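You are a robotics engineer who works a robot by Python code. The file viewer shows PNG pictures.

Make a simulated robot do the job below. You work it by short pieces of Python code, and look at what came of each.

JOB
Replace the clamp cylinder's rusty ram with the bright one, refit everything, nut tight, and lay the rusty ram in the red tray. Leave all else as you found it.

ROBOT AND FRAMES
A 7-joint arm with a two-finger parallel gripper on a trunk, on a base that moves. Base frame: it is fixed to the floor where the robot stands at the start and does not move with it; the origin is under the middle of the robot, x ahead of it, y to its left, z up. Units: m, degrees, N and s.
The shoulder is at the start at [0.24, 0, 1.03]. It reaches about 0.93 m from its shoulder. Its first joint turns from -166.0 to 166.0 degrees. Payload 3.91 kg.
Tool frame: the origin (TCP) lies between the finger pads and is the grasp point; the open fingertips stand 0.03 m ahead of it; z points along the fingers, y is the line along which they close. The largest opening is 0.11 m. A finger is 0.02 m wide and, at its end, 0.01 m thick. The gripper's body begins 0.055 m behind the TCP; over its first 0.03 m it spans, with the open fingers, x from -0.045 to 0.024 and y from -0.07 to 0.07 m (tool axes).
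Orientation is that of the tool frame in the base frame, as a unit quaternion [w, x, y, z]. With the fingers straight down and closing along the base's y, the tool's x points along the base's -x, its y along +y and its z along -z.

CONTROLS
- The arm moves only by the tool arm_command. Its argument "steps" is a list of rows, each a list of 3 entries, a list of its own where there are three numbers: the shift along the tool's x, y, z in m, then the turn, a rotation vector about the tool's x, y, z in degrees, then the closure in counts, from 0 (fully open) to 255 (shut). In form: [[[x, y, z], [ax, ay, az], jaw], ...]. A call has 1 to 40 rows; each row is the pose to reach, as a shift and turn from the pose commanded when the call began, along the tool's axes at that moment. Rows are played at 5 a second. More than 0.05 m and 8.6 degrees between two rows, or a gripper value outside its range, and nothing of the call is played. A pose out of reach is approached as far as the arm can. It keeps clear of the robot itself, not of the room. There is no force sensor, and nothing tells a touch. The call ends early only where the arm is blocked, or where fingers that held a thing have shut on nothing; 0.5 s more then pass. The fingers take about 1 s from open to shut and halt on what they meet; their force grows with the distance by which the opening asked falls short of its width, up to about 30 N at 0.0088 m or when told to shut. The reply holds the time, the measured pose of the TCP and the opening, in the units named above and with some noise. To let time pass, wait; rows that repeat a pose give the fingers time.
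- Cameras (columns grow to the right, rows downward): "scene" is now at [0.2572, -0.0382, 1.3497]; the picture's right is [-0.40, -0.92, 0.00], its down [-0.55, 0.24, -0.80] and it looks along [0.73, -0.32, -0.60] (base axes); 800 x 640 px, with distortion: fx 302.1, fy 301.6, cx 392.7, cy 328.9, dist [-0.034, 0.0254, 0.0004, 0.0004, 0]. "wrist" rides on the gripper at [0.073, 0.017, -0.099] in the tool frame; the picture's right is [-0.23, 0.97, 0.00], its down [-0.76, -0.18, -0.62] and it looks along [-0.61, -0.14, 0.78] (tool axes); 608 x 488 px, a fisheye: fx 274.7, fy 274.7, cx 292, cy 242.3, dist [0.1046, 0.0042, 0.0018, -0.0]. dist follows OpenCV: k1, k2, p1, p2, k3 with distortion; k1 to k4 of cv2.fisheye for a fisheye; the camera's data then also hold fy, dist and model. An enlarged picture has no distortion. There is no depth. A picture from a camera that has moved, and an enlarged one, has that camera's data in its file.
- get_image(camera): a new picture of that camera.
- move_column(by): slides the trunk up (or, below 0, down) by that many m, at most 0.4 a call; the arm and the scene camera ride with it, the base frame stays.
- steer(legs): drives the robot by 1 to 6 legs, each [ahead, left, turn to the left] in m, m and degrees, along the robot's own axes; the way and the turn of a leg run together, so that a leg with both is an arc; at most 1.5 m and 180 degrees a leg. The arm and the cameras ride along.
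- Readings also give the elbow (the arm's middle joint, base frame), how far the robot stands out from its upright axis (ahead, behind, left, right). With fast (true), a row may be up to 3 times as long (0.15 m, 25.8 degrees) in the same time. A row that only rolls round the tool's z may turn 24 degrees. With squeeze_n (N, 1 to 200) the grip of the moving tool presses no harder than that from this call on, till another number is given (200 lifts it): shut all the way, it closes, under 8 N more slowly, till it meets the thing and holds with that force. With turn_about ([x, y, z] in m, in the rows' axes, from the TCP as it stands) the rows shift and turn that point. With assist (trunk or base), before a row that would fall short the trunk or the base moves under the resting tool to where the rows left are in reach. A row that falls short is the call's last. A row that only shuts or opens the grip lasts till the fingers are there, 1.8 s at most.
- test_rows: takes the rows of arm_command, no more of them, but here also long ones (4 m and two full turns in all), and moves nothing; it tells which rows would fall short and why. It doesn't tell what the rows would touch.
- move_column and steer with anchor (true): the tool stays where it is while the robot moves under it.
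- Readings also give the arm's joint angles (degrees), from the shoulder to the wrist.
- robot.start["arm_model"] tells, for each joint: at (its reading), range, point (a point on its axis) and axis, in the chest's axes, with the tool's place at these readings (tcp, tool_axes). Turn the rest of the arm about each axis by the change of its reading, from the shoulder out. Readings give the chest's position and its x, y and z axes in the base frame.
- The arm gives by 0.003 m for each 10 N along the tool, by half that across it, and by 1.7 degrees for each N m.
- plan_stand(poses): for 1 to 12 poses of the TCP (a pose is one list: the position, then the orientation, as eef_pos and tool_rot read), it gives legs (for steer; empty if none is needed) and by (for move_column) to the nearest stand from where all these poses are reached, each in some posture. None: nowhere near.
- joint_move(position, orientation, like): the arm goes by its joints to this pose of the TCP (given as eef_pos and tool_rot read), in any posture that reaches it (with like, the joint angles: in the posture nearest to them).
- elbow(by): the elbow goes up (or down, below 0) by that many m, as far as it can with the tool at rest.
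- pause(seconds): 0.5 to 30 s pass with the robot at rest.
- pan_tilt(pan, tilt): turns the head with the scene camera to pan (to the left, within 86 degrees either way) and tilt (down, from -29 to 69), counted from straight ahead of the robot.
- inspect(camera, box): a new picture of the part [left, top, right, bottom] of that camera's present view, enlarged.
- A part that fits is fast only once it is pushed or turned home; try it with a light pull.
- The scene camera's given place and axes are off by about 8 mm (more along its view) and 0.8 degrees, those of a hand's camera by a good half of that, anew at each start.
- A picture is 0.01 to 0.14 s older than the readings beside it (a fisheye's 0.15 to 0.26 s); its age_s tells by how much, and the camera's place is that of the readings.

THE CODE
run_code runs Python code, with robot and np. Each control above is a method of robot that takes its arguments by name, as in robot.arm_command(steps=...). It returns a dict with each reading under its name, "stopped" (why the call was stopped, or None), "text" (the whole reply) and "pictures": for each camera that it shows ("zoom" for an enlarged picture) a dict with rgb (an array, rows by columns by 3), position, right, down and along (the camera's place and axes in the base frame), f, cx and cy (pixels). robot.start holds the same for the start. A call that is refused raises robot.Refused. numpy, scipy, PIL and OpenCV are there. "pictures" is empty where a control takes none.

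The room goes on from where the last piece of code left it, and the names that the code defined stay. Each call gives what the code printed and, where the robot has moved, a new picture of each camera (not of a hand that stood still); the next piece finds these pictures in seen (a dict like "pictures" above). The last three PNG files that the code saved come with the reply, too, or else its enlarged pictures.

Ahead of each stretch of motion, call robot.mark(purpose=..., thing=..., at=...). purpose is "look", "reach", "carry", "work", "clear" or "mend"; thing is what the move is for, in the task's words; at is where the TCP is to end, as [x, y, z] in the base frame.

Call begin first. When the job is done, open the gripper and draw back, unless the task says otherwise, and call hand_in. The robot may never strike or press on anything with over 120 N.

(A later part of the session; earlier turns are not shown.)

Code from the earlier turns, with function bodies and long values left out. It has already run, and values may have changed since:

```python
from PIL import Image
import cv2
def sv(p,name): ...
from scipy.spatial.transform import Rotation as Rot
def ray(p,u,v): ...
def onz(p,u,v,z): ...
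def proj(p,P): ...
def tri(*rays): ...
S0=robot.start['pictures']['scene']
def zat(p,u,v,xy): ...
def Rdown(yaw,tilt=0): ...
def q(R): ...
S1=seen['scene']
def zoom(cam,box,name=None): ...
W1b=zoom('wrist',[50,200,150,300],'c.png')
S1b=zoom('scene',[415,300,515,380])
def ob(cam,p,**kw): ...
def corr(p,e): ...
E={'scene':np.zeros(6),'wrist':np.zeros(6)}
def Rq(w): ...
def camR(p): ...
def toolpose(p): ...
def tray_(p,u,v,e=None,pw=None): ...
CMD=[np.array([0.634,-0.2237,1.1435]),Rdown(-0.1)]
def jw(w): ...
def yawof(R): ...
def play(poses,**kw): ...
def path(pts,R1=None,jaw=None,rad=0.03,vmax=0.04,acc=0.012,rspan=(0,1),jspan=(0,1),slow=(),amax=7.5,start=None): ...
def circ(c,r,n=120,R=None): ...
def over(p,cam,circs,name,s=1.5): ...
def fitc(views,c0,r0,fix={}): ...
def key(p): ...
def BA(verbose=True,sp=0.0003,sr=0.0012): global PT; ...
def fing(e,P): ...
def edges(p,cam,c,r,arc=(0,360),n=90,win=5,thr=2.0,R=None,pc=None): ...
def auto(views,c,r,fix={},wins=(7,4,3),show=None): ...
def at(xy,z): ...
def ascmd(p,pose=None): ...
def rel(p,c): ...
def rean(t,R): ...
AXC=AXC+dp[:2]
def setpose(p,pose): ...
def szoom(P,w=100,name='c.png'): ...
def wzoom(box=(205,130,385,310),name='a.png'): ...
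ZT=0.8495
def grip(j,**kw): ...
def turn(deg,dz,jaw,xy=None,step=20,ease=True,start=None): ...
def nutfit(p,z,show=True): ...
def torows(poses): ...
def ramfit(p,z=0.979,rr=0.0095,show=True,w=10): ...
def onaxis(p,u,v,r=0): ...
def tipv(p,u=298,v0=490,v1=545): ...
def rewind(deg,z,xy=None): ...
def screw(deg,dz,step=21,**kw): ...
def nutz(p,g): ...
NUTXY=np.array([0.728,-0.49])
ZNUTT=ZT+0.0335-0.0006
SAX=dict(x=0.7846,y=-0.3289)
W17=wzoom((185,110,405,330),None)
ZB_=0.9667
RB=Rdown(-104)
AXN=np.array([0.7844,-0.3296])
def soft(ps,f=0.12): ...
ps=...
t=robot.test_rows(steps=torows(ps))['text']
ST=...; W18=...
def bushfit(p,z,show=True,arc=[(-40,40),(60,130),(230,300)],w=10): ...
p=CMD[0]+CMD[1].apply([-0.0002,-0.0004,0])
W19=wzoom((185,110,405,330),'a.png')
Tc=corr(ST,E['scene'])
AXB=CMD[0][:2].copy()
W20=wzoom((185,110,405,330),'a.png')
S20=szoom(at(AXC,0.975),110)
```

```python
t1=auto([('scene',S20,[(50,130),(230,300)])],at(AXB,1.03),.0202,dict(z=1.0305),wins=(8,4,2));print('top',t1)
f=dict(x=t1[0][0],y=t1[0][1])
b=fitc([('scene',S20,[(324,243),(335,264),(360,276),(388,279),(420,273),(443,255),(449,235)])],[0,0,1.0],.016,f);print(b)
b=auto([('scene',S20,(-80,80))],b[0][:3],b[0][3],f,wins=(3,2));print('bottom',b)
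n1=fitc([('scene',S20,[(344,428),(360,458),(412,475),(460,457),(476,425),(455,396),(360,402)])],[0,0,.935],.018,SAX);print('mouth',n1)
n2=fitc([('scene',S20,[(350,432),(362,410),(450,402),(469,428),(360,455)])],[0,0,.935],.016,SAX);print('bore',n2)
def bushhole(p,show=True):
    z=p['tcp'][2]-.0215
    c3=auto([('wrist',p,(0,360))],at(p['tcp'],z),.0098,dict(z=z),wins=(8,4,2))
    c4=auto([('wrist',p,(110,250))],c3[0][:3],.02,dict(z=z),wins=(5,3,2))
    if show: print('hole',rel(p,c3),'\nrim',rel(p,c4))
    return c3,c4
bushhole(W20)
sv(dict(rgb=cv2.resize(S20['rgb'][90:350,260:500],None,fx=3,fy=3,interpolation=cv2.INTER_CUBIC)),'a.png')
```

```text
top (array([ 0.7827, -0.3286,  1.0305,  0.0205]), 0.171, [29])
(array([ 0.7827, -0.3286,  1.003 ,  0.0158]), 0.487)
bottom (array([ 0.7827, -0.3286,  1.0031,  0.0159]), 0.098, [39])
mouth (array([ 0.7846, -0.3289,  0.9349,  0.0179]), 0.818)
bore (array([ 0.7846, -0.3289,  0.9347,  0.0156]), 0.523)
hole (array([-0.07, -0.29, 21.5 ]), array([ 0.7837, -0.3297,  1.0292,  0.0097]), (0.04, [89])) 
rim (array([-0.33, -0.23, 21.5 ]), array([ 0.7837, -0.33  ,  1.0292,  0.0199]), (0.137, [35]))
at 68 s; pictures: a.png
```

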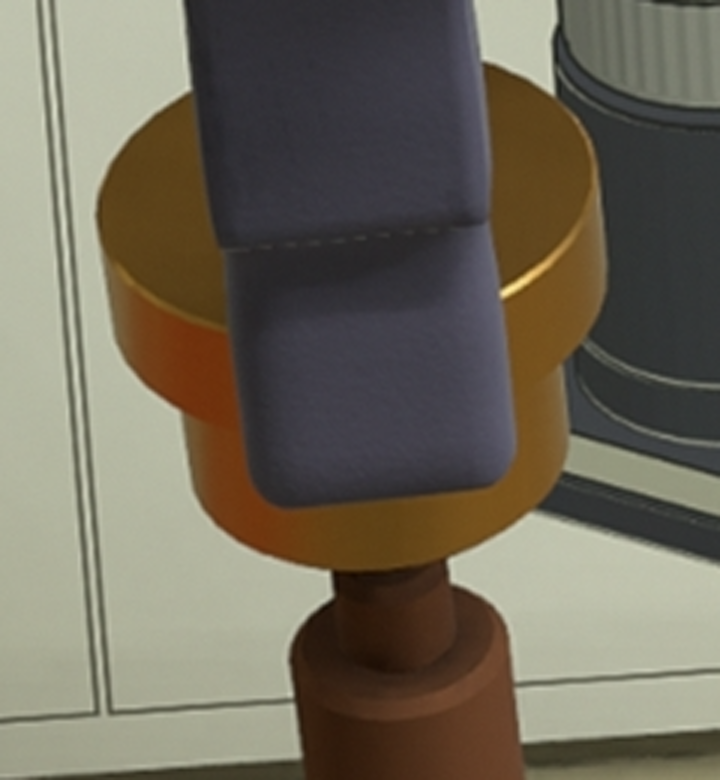

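```python
BUSHXY=np.array([0.757,-0.207]);ZBT=ZT+0.0485-0.001
robot.mark(purpose='carry',thing='bush',at=at(BUSHXY,ZBT))
ps=soft(path([at(BUSHXY,1.052),at(BUSHXY,ZBT)],RB,rad=0.08,slow=[(-0.008,0,0.005)]))
t=robot.test_rows(steps=torows(ps))['text'];print(t,len(ps))
if t.startswith('every'):
    r=play(ps)
    W21=wzoom((185,110,405,330),'a.png');S21=szoom(at(BUSHXY,0.87),100,'b.png');bushhole(W21)
    S22=szoom(at(AXC,0.955),90,'c.png')
    print(auto([('scene',S21,(-80,80))],at(BUSHXY,ZT),.0159,dict(z=ZT),wins=(8,4,2)))
```

```text
every row is in reach 12
stopped None t 70.2 w 0.0402 rows 12 joints [-60.0, 100.1, 84.1, 119.6, 78.5, 90.2, -136.5] chest [0.2403, -0.2002, 1.0313]
 cmd [ 0.757 -0.207  0.897] eef-cmd [0.3 0.8 2.5] cam-cmd [1.53 1.19 0.56] rot eef [ 0.23 -0.11  0.35] rot cam [0.34 0.09 0.29]
hole (array([-0.05, -0.3 , 21.5 ]), array([ 0.7567, -0.207 ,  0.8755,  0.0097]), (0.025, [90])) 
rim (array([-0.24, -0.33, 21.5 ]), array([ 0.7566, -0.2072,  0.8755,  0.0199]), (0.041, [34]))
(array([ 0.7576, -0.2048,  0.8495,  0.0171]), 0.222, [34])
at 70 s; pictures: scene, wrist, a.png, b.png, c.png
```

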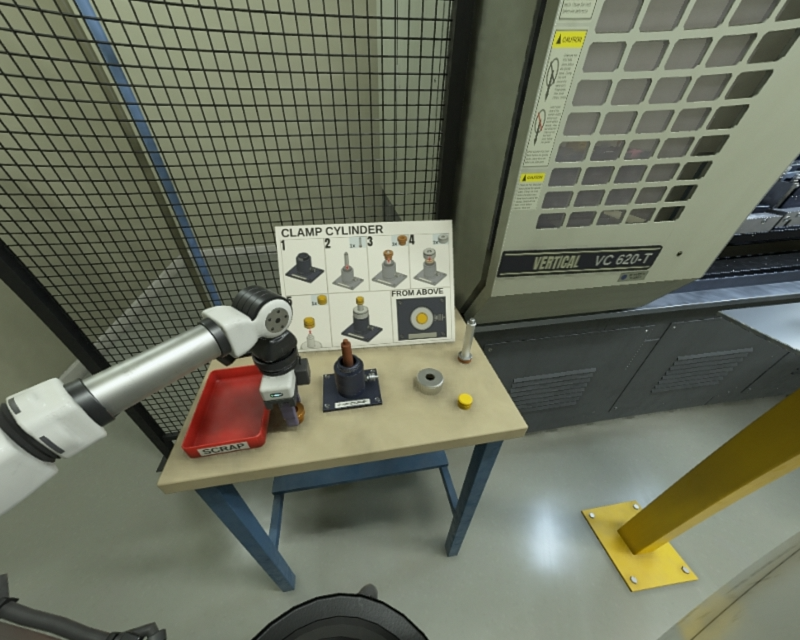

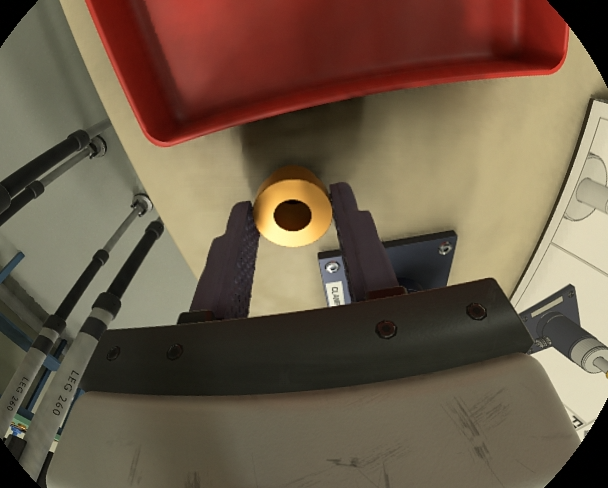

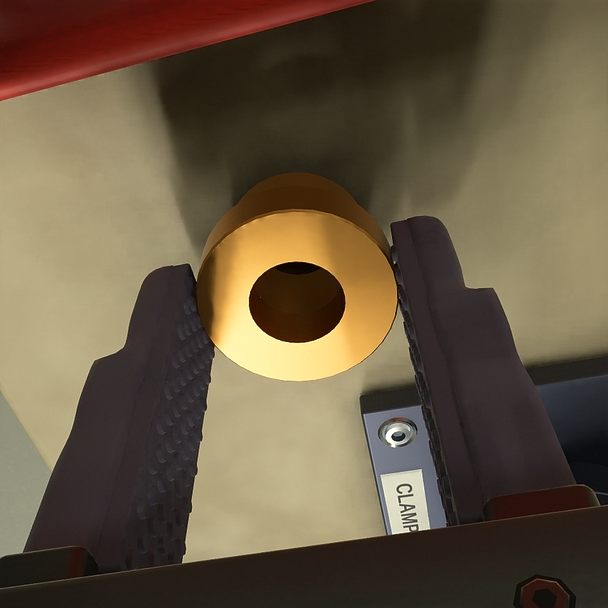

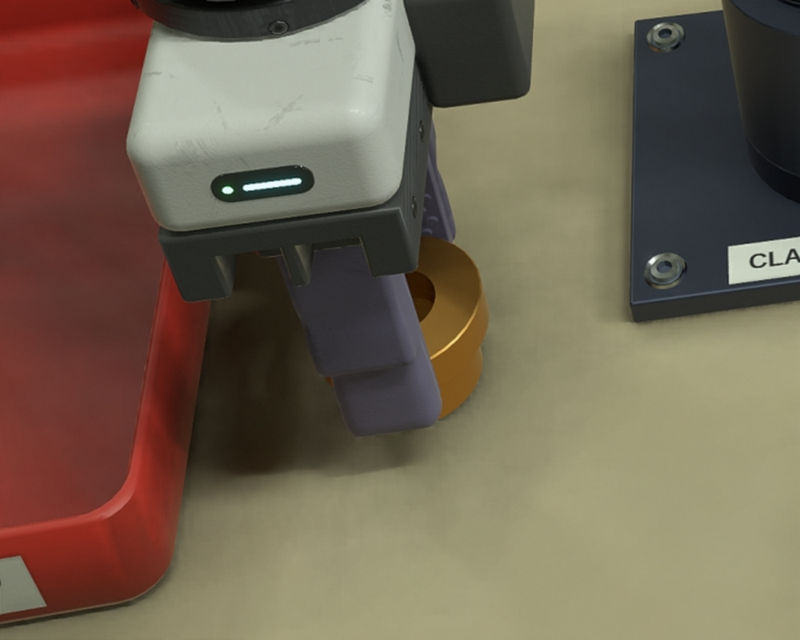

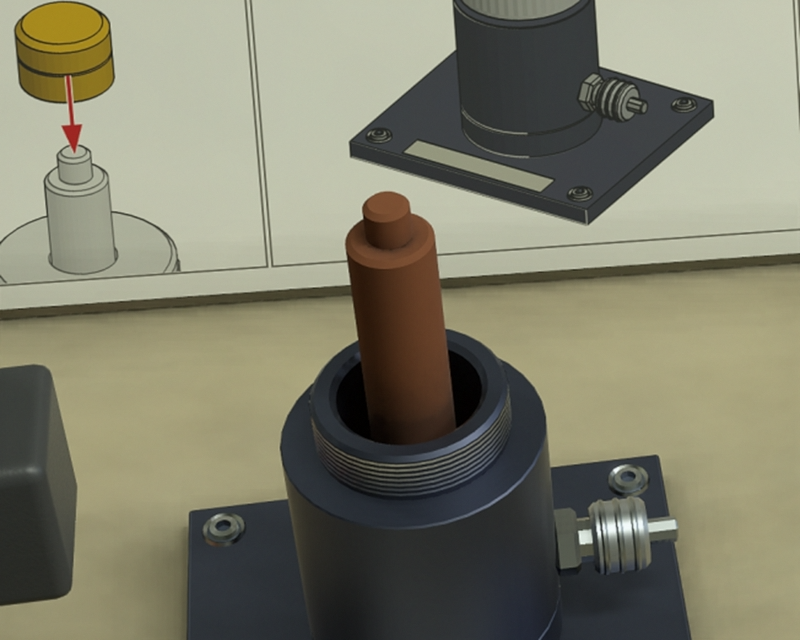

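```python
robot.mark(purpose='clear',thing='bush',at=at(BUSHXY,ZBT))
r=grip(jw(0.056))
W22=wzoom((185,110,405,330),None);bushhole(W22)
RG=Rdown(-104,50);zt_=RG.apply([0,0,1]);AXR=np.array([0.7841,-0.3297])
G=np.array(at(AXR,0.959))-0.02*zt_
pre=G-0.03*zt_-0.02*np.r_[zt_[:2],0]
robot.mark(purpose='reach',thing='rusty ram',at=at(G,G[2]))
ps=soft(path([at(BUSHXY,0.975),pre,G],RG,jw(0.05),rad=[0.055,0.025],rspan=(0.1,0.8),jspan=(0.25,1),slow=[(-0.04,0,0.018)],amax=8.2))
t=robot.test_rows(steps=torows(ps))['text'];print(t,len(ps))
if t.startswith('every'):
    r=play(ps)
    W23=wzoom((165,60,425,320),'a.png');S23=szoom(at(AXC,0.955),130,'c.png')
```

```text
stopped None t 71.0 w 0.0566 rows 1 joints [-60.1, 100.0, 84.3, 119.8, 78.7, 90.1, -136.6] chest [0.2389, -0.2006, 1.0296]
 cmd [ 0.757 -0.207  0.897] eef-cmd [-1.7 -0.3  0.3] cam-cmd [-0.31  1.04 -0.99] rot eef [ 0.23 -0.11  0.35] rot cam [0.19 0.06 0.29]
hole (array([-1.62, -0.59, 21.5 ]), array([ 0.756 , -0.2084,  0.8755,  0.0099]), (0.026, [90])) 
rim (array([-1.76, -0.66, 21.5 ]), array([ 0.7559, -0.2086,  0.8755,  0.0204]), (0.034, [35]))
every row is in reach 12
stopped None t 73.7 w 0.0504 rows 12 joints [-54.4, 80.6, 71.5, 105.4, 54.8, 79.2, -128.4] chest [0.2399, -0.2007, 1.0313]
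 cmd [ 0.7878 -0.3148  0.9719] eef-cmd [-2.0065  0.0342  0.8442] cam-cmd [-0.83  0.68 -1.12] rot eef [ 0.03  0.16 -0.06] rot cam [ 0.05  0.19 -0.05]
at 74 s; pictures: scene, wrist, a.png, c.png
```

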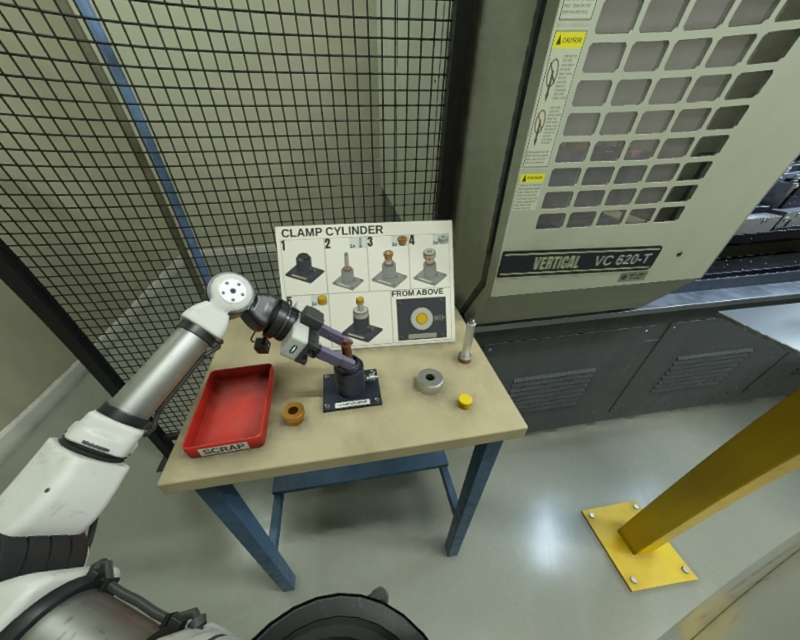

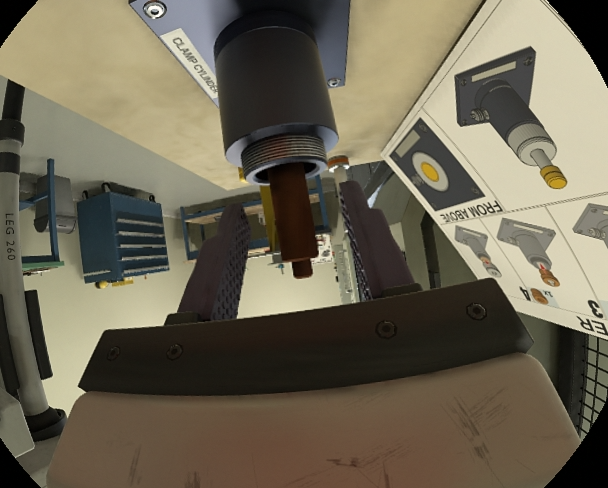

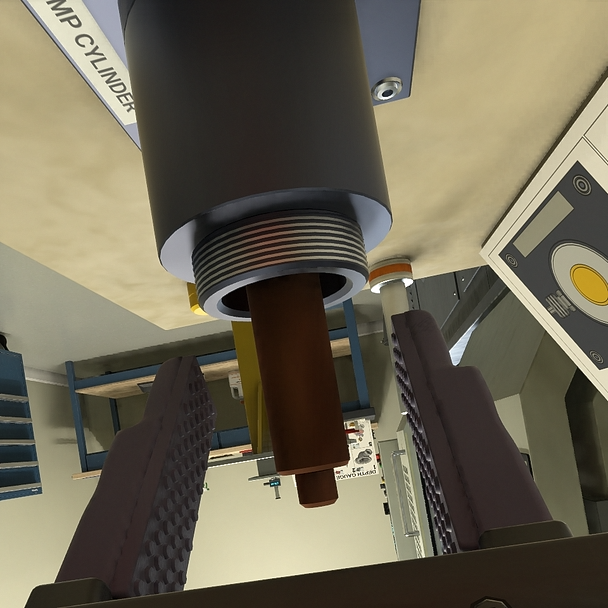

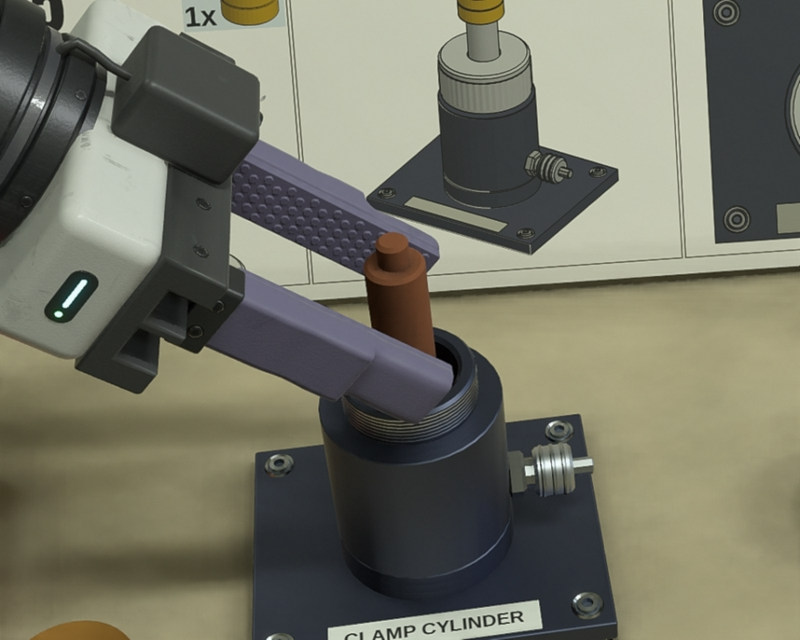

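```python
Wc=corr(W23,E['wrist'])
ys=[]
for u,v in [(283.5,280),(312,466),(317.5,502)]:
    X=zat(Wc,u,v,AXR)[0];x=CMD[1].inv().apply(X-CMD[0]);print(X,x*1000);ys.append(x[1])
dy=np.clip(np.mean(ys)+0.00027,-0.002,0.002);print(dy)
p=CMD[0]+CMD[1].apply([0,dy,0])
r=play([(p,CMD[1],jw(0.034)),(p,CMD[1],255)])
W24=wzoom((165,60,425,320),'b.png')
if 0.015<r['width']<0.021:
    robot.mark(purpose='work',thing='rusty ram',at=at(p,p[2]+0.082))
    r=play(soft(path([at(p,p[2]+0.082)],vmax=0.016,acc=0.005,slow=[(0,0.015,0.005)])))
W25=wzoom((165,60,425,320),'a.png');S25=szoom(at(AXC,0.985),140,'c.png')
```

```text
[ 0.7848 -0.33    0.9317] [20.8963  0.745  37.6435]
[ 0.7841 -0.3297  0.9797] [-15.8282   0.0385   6.7245]
[ 0.784  -0.3297  0.9888] [-22.8355  -0.1002   0.8232]
0.0004978019145348053
stopped None t 74.9 w 0.0185 rows 2 joints [-54.3, 80.6, 71.5, 105.2, 54.8, 79.2, -128.3] chest [0.2398, -0.2007, 1.0313]
 cmd [ 0.7883 -0.315   0.9719] eef-cmd [-1.1895 -0.8454  0.5442] cam-cmd [ 0.59  0.16 -1.38] rot eef [ 0.09  0.08 -0.03] rot cam [-0.01  0.09 -0.01]
stopped None t 77.4 w 0.0185 rows 11 joints [-51.8, 88.0, 65.1, 101.0, 48.2, 82.3, -131.9] chest [0.2401, -0.2007, 1.0312]
 cmd [ 0.7883 -0.315   1.0539] eef-cmd [ 1.7105 -0.0454 -1.3558] cam-cmd [ 1.38  0.09 -1.75] rot eef [0.13 0.11 0.05] rot cam [ 0.17  0.07 -0.01]
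at 77 s; pictures: scene, wrist, b.png, a.png, c.png
```

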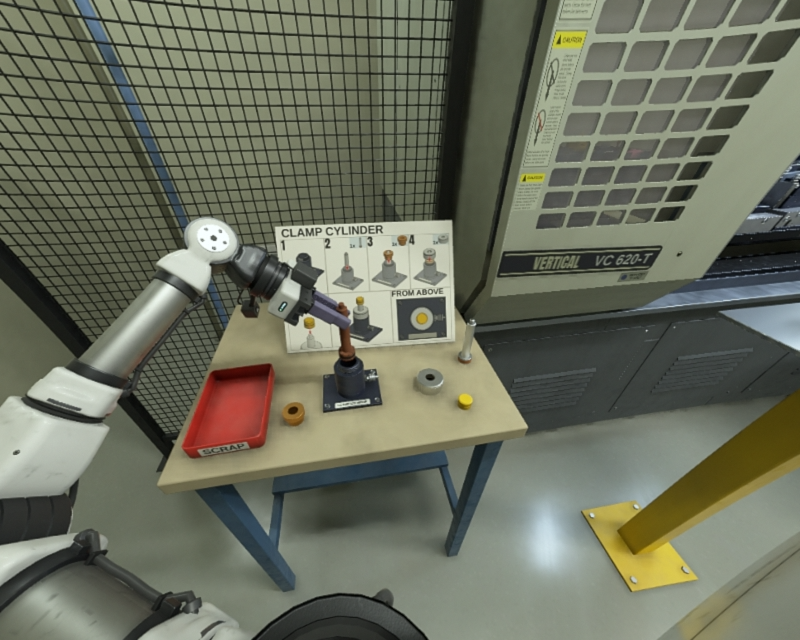

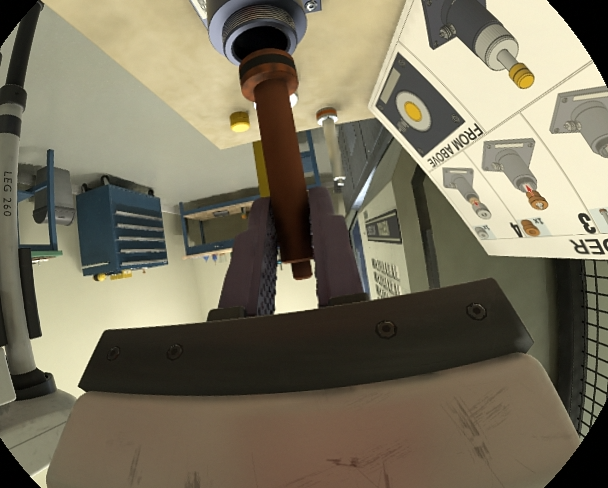

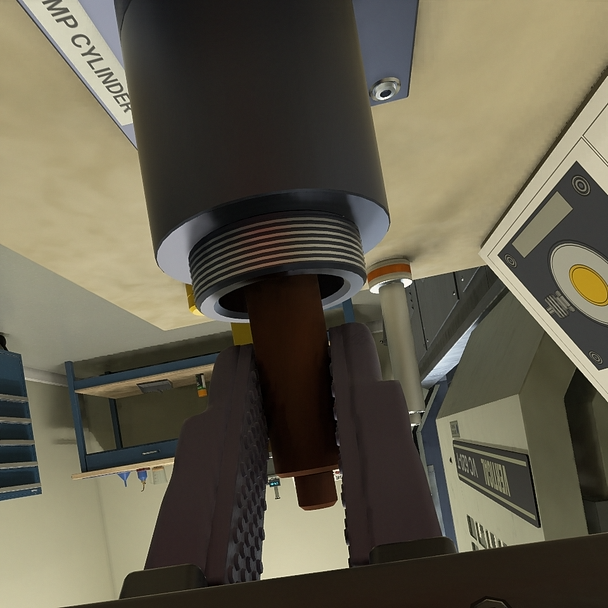

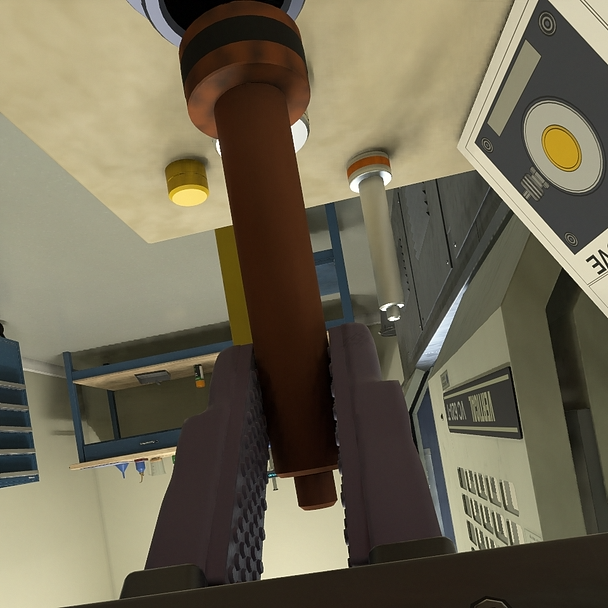

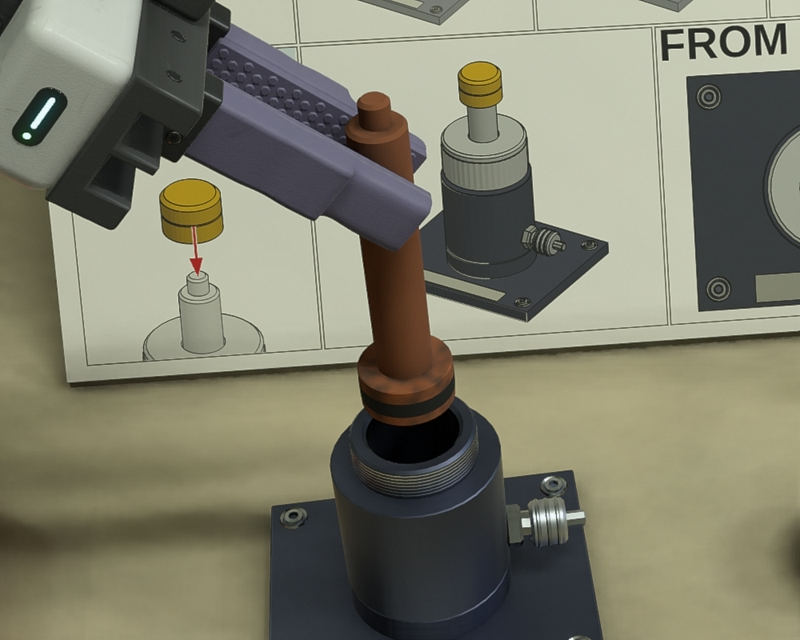

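```python
RL=Rdown(167.5,-40);dirT=np.array([0.976,-0.216,0])
Xc=np.array([0.827,-0.1017,0.8685])-0.028*dirT
L=Xc-0.02*RL.apply([0,0,1])
ps=soft(path([[0.785,-0.22,1.06],at(L,0.99),L],RL,rad=[0.05,0.06],rspan=(0.0,0.8),slow=[(-0.012,0,0.006)],amax=8.3))
dn=np.array([np.sin(np.radians(50)),0,np.cos(np.radians(50))]);pt=np.array([0,0,.02])+0.09*dn
for p,R,j in ps: print(p,'piston',p+R.apply(pt),'cam',p+R.apply([.085,.02,-.11]),'box',p+R.apply([-.075,0,-.075]))
print(robot.test_rows(steps=torows(ps))['text'])
W25r=wzoom((300,95,370,200),'a.png')
S25b=szoom(at(AXC,0.935),70,'b.png')
```

```text
[ 0.788  -0.308   1.0543] piston [ 0.7862 -0.3215  0.9512] cam [ 0.8431 -0.1791  1.0626] box [ 0.7883 -0.3004  1.1601]
[ 0.7874 -0.2901  1.0555] piston [ 0.7917 -0.2995  0.952 ] cam [ 0.8485 -0.1648  1.0727] box [ 0.781  -0.2866  1.1613]
[ 0.7867 -0.2691  1.0568] piston [ 0.8005 -0.273   0.9538] cam [ 0.8551 -0.1504  1.0877] box [ 0.7701 -0.271   1.1616]
[ 0.7862 -0.2511  1.057 ] piston [ 0.8097 -0.2504  0.9557] cam [ 0.86   -0.1404  1.1017] box [ 0.7592 -0.2575  1.1594]
[ 0.7858 -0.2349  1.0556] piston [ 0.8193 -0.2305  0.9572] cam [ 0.8631 -0.1332  1.1139] box [ 0.7485 -0.2448  1.1543]
[ 0.7856 -0.2199  1.0528] piston [ 0.8289 -0.2127  0.9585] cam [ 0.8643 -0.1283  1.1245] box [ 0.738  -0.2322  1.1468]
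[ 0.7855 -0.2057  1.0488] piston [ 0.8383 -0.1969  0.9596] cam [ 0.8635 -0.1251  1.1333] box [ 0.7281 -0.2193  1.1369]
[ 0.7855 -0.1923  1.0437] piston [ 0.8474 -0.1828  0.9607] cam [ 0.8607 -0.1232  1.1402] box [ 0.7188 -0.206   1.125 ]
[ 0.7857 -0.1794  1.0376] piston [ 0.856  -0.1705  0.9615] cam [ 0.856  -0.1223  1.1449] box [ 0.7104 -0.1921  1.1112]
[ 0.7859 -0.1669  1.0307] piston [ 0.8639 -0.1595  0.9624] cam [ 0.8494 -0.1217  1.1476] box [ 0.7029 -0.1774  1.096 ]
[ 0.7861 -0.1541  1.0237] piston [ 0.8708 -0.1493  0.9636] cam [ 0.841  -0.1209  1.1487] box [ 0.6965 -0.1614  1.08  ]
[ 0.7863 -0.1409  1.0163] piston [ 0.8767 -0.1397  0.9648] cam [ 0.8309 -0.1194  1.1477] box [ 0.6913 -0.144   1.0633]
[ 0.7865 -0.1277  1.0071] piston [ 0.8814 -0.1311  0.9645] cam [ 0.8195 -0.1173  1.1432] box [ 0.6874 -0.1256  1.0447]
[ 0.7867 -0.1151  0.9949] piston [ 0.8848 -0.1239  0.9613] cam [ 0.8067 -0.1151  1.1339] box [ 0.6848 -0.107   1.023 ]
[ 0.7869 -0.1038  0.9782] piston [ 0.8869 -0.1187  0.9535] cam [ 0.793  -0.1132  1.1182] box [ 0.6836 -0.0889  0.997 ]
[ 0.7871 -0.0951  0.9534] piston [ 0.8875 -0.1167  0.9373] cam [ 0.7786 -0.1127  1.0925] box [ 0.6838 -0.0729  0.9634]
[ 0.7871 -0.0929  0.9233] piston [ 0.8875 -0.1151  0.9079] cam [ 0.7773 -0.1112  1.0622] box [ 0.684  -0.07    0.9325]
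[ 0.7871 -0.0929  0.9035] piston [ 0.8875 -0.1151  0.8882] cam [ 0.7773 -0.1112  1.0424] box [ 0.684  -0.07    0.9127]
[ 0.7871 -0.0929  0.8945] piston [ 0.8875 -0.1151  0.8792] cam [ 0.7773 -0.1112  1.0334] box [ 0.684  -0.07    0.9037]
[ 0.7871 -0.0929  0.8887] piston [ 0.8875 -0.1151  0.8734] cam [ 0.7773 -0.1112  1.0276] box [ 0.684 -0.07   0.898]
[ 0.7871 -0.0929  0.8844] piston [ 0.8875 -0.1151  0.8691] cam [ 0.7773 -0.1112  1.0233] box [ 0.684  -0.07    0.8937]
[ 0.7871 -0.0929  0.8838] piston [ 0.8875 -0.1151  0.8685] cam [ 0.7773 -0.1112  1.0227] box [ 0.684  -0.07    0.8931]
every row is in reach
at 77 s; pictures: scene, wrist, a.png, b.png
```

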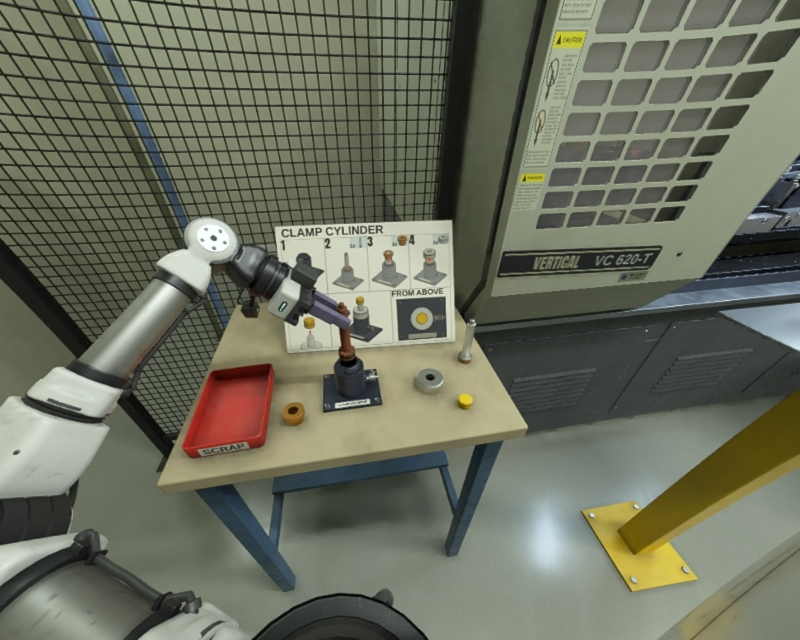

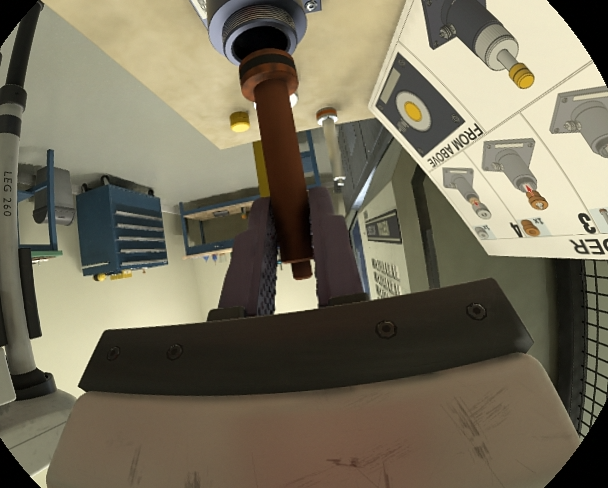

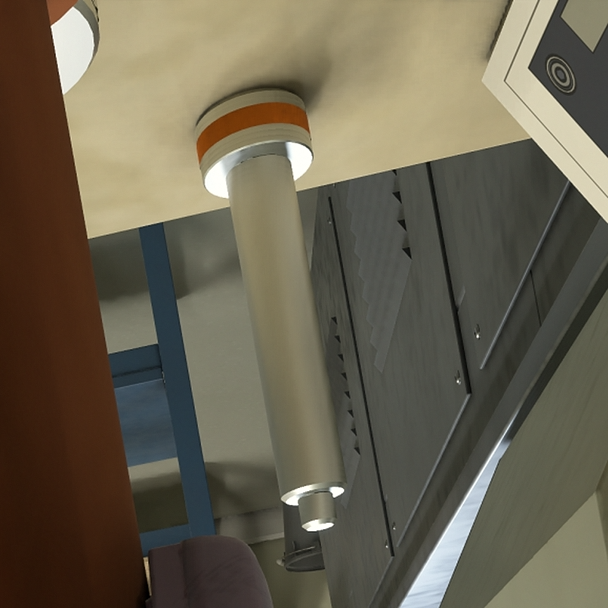

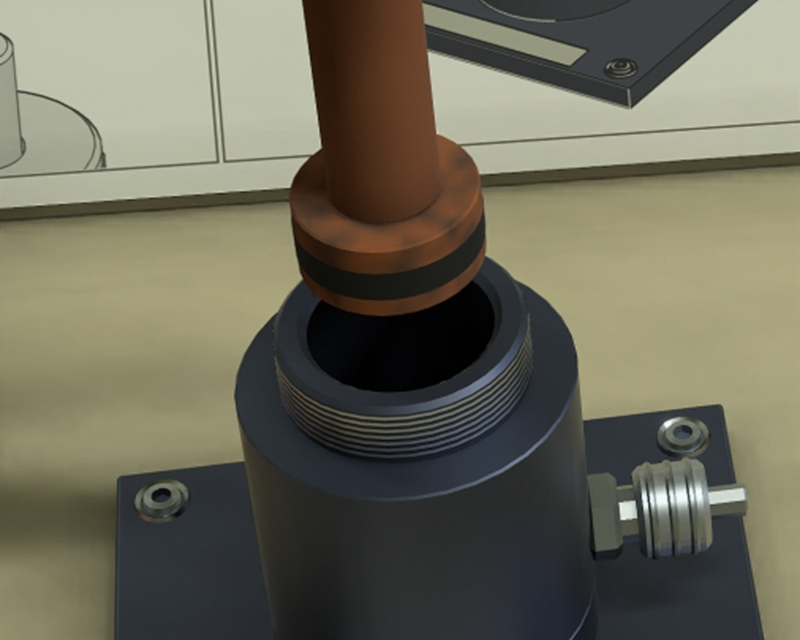

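```python
robot.mark(purpose='carry',thing='rusty ram',at=at(L,L[2]))
r=play(ps)
W26=wzoom((165,20,425,320),'a.png');S26=szoom([0.81,-0.1,0.87],150,'c.png')
```

```text
stopped None t 82.0 w 0.0185 rows 22 joints [-88.3, 72.5, 79.8, 133.9, 115.9, 74.7, -30.0] chest [0.2392, -0.2003, 1.0298]
 cmd [ 0.7871 -0.0929  0.8838] eef-cmd [-0.621   0.9695  0.1791] cam-cmd [-0.03  0.06 -0.87] rot eef [0.04 0.25 0.04] rot cam [0.11 0.09 0.11]
at 82 s; pictures: scene, wrist, a.png, c.png
```

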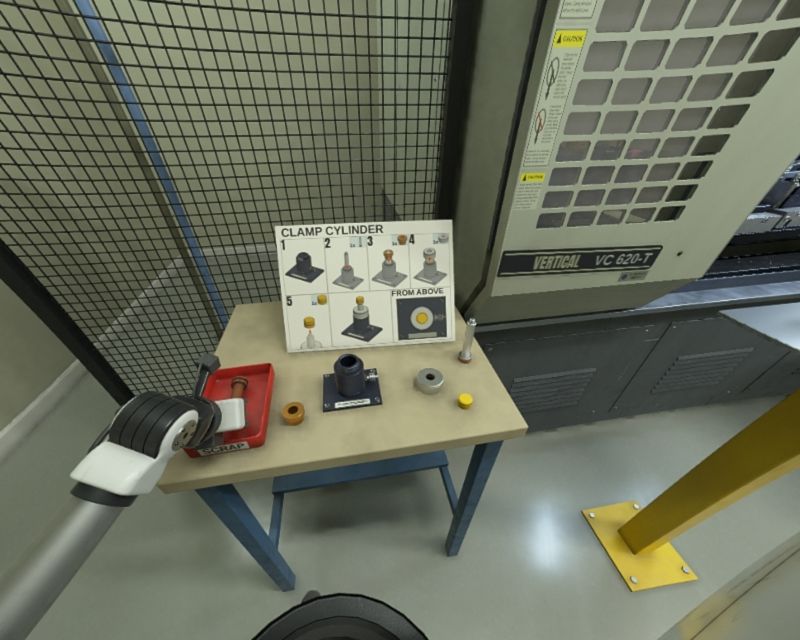

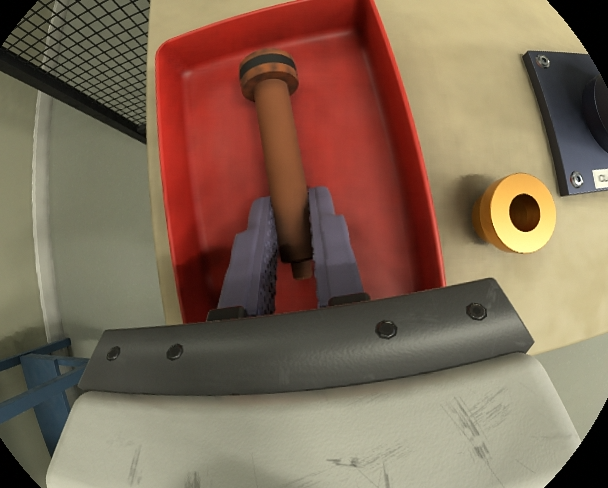

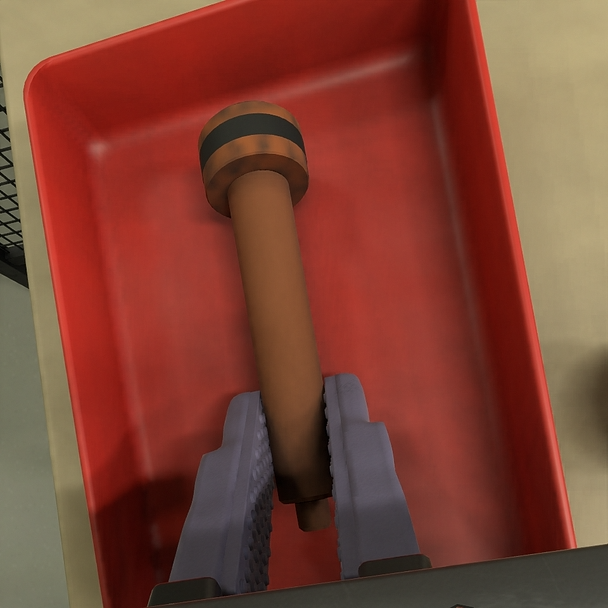

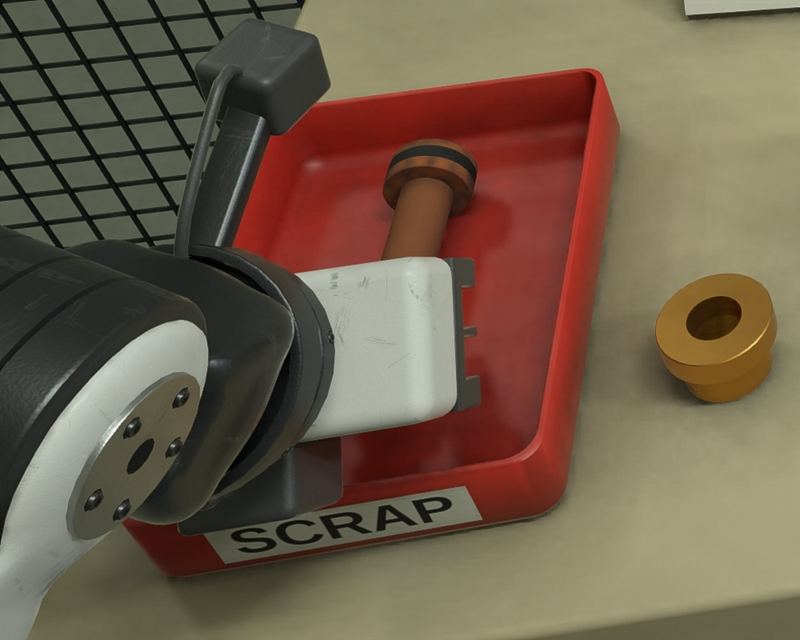

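```python
print('machine sign',tri(ray(corr(S0,E['scene']),533,248),ray(corr(S1,E['scene']),498,277)))
S27=szoom(at(AXC,0.93),60,'b.png');S28=szoom([0.7665,-0.6085,0.91],80,'c.png')
print(tri(ray(corr(W25r,E['wrist']),319,525),ray(corr(S1b,E['scene']),457.5,151),ray(corr(W1b,E['wrist']),243,431)))
print(onz(corr(W25r,E['wrist']),319,525,0.9695),onz(corr(S1b,E['scene']),457.5,151,0.9695))
print('piston',auto([('scene',S28,(-80,80))],[0.766,-0.609,ZT+.001],.0159,dict(z=ZT+.001),wins=(8,4,2)))
print('piston w',auto([('wrist',W25r,[(85,135),(225,275)])],[0.766,-0.609,.863],.0159,dict(z=.863),wins=(8,4,2)))
print('old piston',auto([('scene',S25b,(-80,80))],at(AXR,0.952),.0159,dict(z=.952),wins=(10,4,2)),auto([('scene',S25b,[(80,135),(225,280)])],at(AXR,0.965),.0159,dict(z=.965),wins=(10,4,2)))
print('bore',auto([('scene',S27,(80,280))],at(AXR,0.9335),.0162,dict(z=.9335),wins=(8,4,2)))
print('bush',auto([('scene',S26,(0,360))],at(BUSHXY,ZT+.028),.0098,dict(z=ZT+.028),wins=(8,4,2)))
W26b=wzoom((460,160,570,270),None);print('bush w',auto([('wrist',W26b,(0,360))],at(BUSHXY,ZT+.028),.0098,dict(z=ZT+.028),wins=(20,6,2)))
```

```text
machine sign (array([ 0.8155, -0.7024,  1.0282]), [3.3792203173418092e-06, 3.3792203172404253e-06])
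(array([ 0.7647, -0.6047,  0.9713]), [0.0005134045380683065, 0.0008688045946190686, 0.0010500751894286843])
[ 0.7628 -0.6127  0.9695] [ 0.7668 -0.6076  0.9695]
piston (array([ 0.765 , -0.6068,  0.8505,  0.0157]), 0.191, [35])
piston w (array([ 0.7629, -0.6134,  0.863 ,  0.0158]), 0.041, [24])
old piston (array([ 0.7844, -0.329 ,  0.952 ,  0.016 ]), 0.044, [40]) (array([ 0.7855, -0.3292,  0.965 ,  0.0161]), 0.064, [26])
bore (array([ 0.7852, -0.3291,  0.9335,  0.0163]), 0.04, [50])
bush (array([ 0.7569, -0.2055,  0.8775,  0.0097]), 0.039, [90])
bush w (array([ 0.7574, -0.2046,  0.8775,  0.0096]), 0.027, [90])
at 82 s; pictures: b.png, c.png
```

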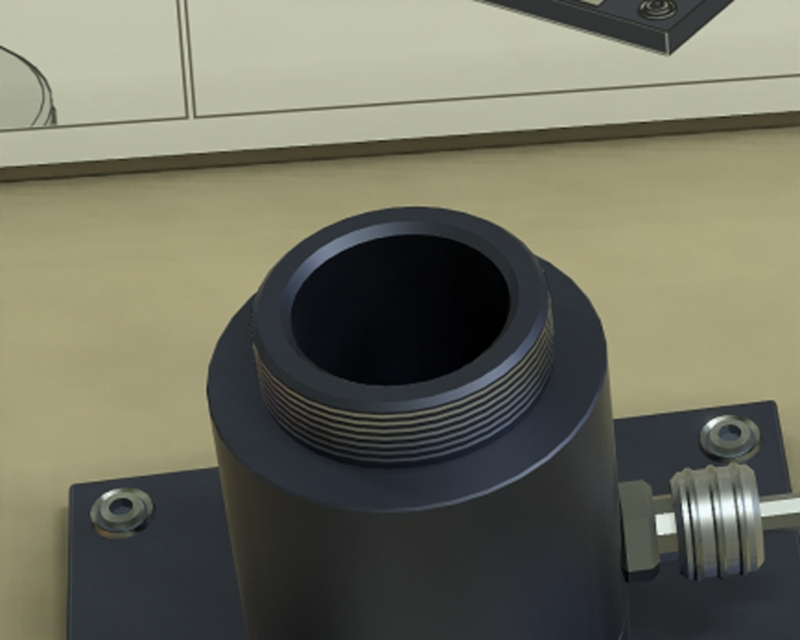

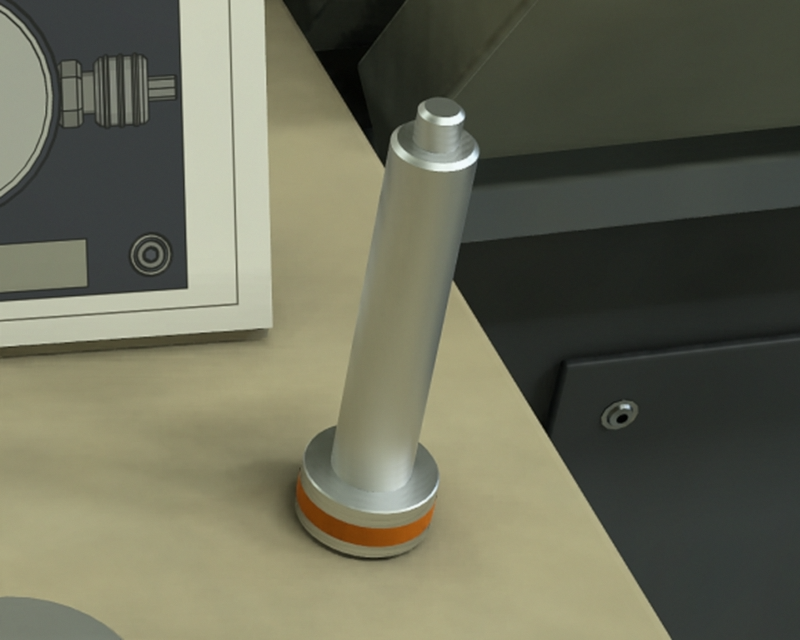

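```python
def crop(p,box,s,name):
    im=cv2.resize(p['rgb'][box[1]:box[3],box[0]:box[2]],None,fx=s,fy=s,interpolation=cv2.INTER_CUBIC);Image.fromarray(im).save(name)
crop(S0,(440,0,800,340),3,'a.png');crop(S1,(400,0,760,340),3,'b.png')
sift=cv2.SIFT_create(contrastThreshold=0.02)
def feats(p,box,s=3):
    g=cv2.cvtColor(cv2.resize(p['rgb'][box[1]:box[3],box[0]:box[2]],None,fx=s,fy=s,interpolation=cv2.INTER_CUBIC),cv2.COLOR_RGB2GRAY)
    k,d=sift.detectAndCompute(g,None);return np.array([[(x.pt[0]+.5)/s-.5+box[0],(x.pt[1]+.5)/s-.5+box[1]] for x in k]),d
k0,d0=feats(S0,(480,0,800,340));k1,d1=feats(S1,(440,0,800,380))
m=cv2.BFMatcher().knnMatch(d0,d1,k=2);MP=[]
for a,b in m:
    if a.distance<0.7*b.distance:
        P,e=tri(ray(corr(S0,E['scene']),*k0[a.queryIdx]),ray(corr(S1,E['scene']),*k1[a.trainIdx]))
        if e[0]<0.0012: MP.append(np.r_[k0[a.queryIdx],k1[a.trainIdx],P])
MP=np.array(MP);MP=MP[np.argsort(MP[:,0])];print(len(MP));print(MP[::max(1,len(MP)//60)].round(3))
sv(W25,'c.png')
```

```text
149
[[484.754 267.596 443.554 297.9     0.885  -0.609   0.956]
 [484.861 267.448 443.554 297.9     0.883  -0.608   0.957]
 [485.61  247.698 444.367 274.649   0.912  -0.622   1.005]
 [485.712 247.659 444.367 274.649   0.91   -0.621   1.006]
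 [487.32  215.704 445.355 237.333   0.946  -0.636   1.086]
 [501.427 317.052 460.307 358.73    0.755  -0.587   0.868]
 [530.513 249.532 496.067 277.784   0.832  -0.714   1.016]
 [532.852 247.426 498.497 275.505   0.828  -0.716   1.023]
 [535.316 245.934 501.341 273.836   0.826  -0.721   1.028]
 [551.172 236.778 519.221 263.104   0.811  -0.753   1.055]
 [557.985 169.055 522.565 184.904   0.824  -0.717   1.221]
 [559.612 164.232 524.169 179.149   0.824  -0.718   1.231]
 [563.402 240.379 535.035 266.979   0.804  -0.8     1.04 ]
 [565.437 242.792 537.346 269.603   0.8    -0.806   1.034]
 [567.124 230.423 538.656 255.71    0.803  -0.798   1.069]
 [568.998 204.13  538.459 226.043   0.8    -0.766   1.142]
 [569.734 177.117 537.796 194.213   0.813  -0.753   1.203]
 [570.974 238.523 543.932 264.919   0.796  -0.817   1.045]
 [571.352 160.329 538.306 174.372   0.814  -0.741   1.24 ]
 [572.588 234.42  545.875 259.839   0.803  -0.827   1.054]
 [574.675 230.058 548.232 255.006   0.802  -0.828   1.066]
 [575.607 106.678 538.537 109.953   0.821  -0.708   1.34 ]
 [576.546 121.516 541.734 127.499   0.823  -0.728   1.314]
 [577.106 231.777 551.537 257.371   0.796  -0.833   1.062]
 [577.772 149.888 545.508 162.735   0.81   -0.746   1.261]
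 [578.536 236.361 553.004 262.211   0.793  -0.84    1.049]
 [583.949 242.242 559.88  268.475   0.788  -0.868   1.03 ]
 [584.024 236.086 559.607 261.693   0.789  -0.859   1.049]
 [585.15  128.109 552.886 135.407   0.812  -0.748   1.303]
 [585.998 240.295 562.298 266.579   0.784  -0.867   1.037]
 [589.697 235.713 566.235 261.323   0.782  -0.871   1.051]
 [590.515 231.59  567.084 256.662   0.784  -0.87    1.062]
 [591.585 241.932 568.883 268.177   0.779  -0.887   1.031]
 [592.293 107.948 560.51  111.372   0.819  -0.757   1.338]
 [593.125 100.629 560.993 102.158   0.821  -0.755   1.35 ]
 [593.146 240.918 570.895 266.818   0.782  -0.896   1.032]
 [595.205 239.104 573.244 264.624   0.782  -0.903   1.036]
 [595.588 231.592 573.034 256.68    0.777  -0.882   1.062]
 [597.597 232.712 575.533 258.004   0.774  -0.888   1.059]
 [602.717 229.859 581.749 254.5     0.775  -0.907   1.065]
 [605.769  67.311 574.412  60.002   0.822  -0.759   1.403]
 [606.633  64.038 575.629  55.35    0.825  -0.761   1.408]
 [610.136  55.71  578.548  44.9     0.815  -0.75    1.418]
 [618.273 129.876 594.455 138.008   0.787  -0.825   1.298]
 [619.864  29.09  590.027   8.73    0.817  -0.753   1.454]
 [622.387  57.185 594.773  46.644   0.81   -0.779   1.416]
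 [623.756 252.425 608.268 278.593   0.758  -1.029   0.984]
 [628.604 105.5   605.876 108.089   0.792  -0.833   1.341]
 [632.816 247.704 617.753 274.282   0.734  -1.015   1.011]
 [636.896 251.076 623.202 277.167   0.741  -1.06    0.99 ]
 [640.035 253.884 627.049 279.967   0.74   -1.083   0.977]
 [641.909 236.443 628.734 260.851   0.745  -1.055   1.034]
 [653.427 252.249 642.659 278.367   0.722  -1.113   0.984]
 [654.162 306.035 646.266 330.229   0.775  -1.479   0.662]
 [654.986 248.257 644.725 273.622   0.729  -1.124   0.993]
 [657.684 232.189 647.361 255.667   0.738  -1.11    1.042]
 [658.785 230.687 647.848 254.398   0.73   -1.092   1.051]
 [663.627 317.435 657.185 341.954   0.749  -1.559   0.596]
 [665.547 229.47  655.901 253.211   0.721  -1.104   1.056]
 [669.735 132.136 657.66  140.868   0.734  -0.919   1.294]
 [672.244 114.852 660.552 119.646   0.751  -0.929   1.323]
 [679.304 132.377 669.321 141.215   0.725  -0.937   1.293]
 [684.906 230.7   678.481 254.158   0.707  -1.178   1.046]
 [686.58   42.811 675.714  29.179   0.783  -0.909   1.434]
 [687.916 163.059 680.586 177.297   0.732  -1.053   1.225]
 [692.545 108.962 684.8   112.943   0.683  -0.858   1.334]
 [706.444  74.42  701.642  70.112   0.785  -1.034   1.388]
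 [707.976 130.913 704.031 139.335   0.729  -1.049   1.29 ]
 [732.784  56.069 693.696 117.199   0.288  -0.102   1.355]
 [754.71   42.539 761.075  29.549   0.794  -1.153   1.435]
 [771.08  266.359 776.509 286.779   0.67   -1.903   0.805]
 [773.919 203.156 780.344 216.07    0.8    -1.931   1.015]
 [778.146 201.004 783.619 213.712   0.815  -2.002   1.01 ]
 [779.072 193.263 784.428 204.636   0.85   -2.073   1.025]
 [783.87  211.048 789.113 224.751   0.799  -2.067   0.966]]
at 82 s; pictures: a.png, b.png, c.png
```

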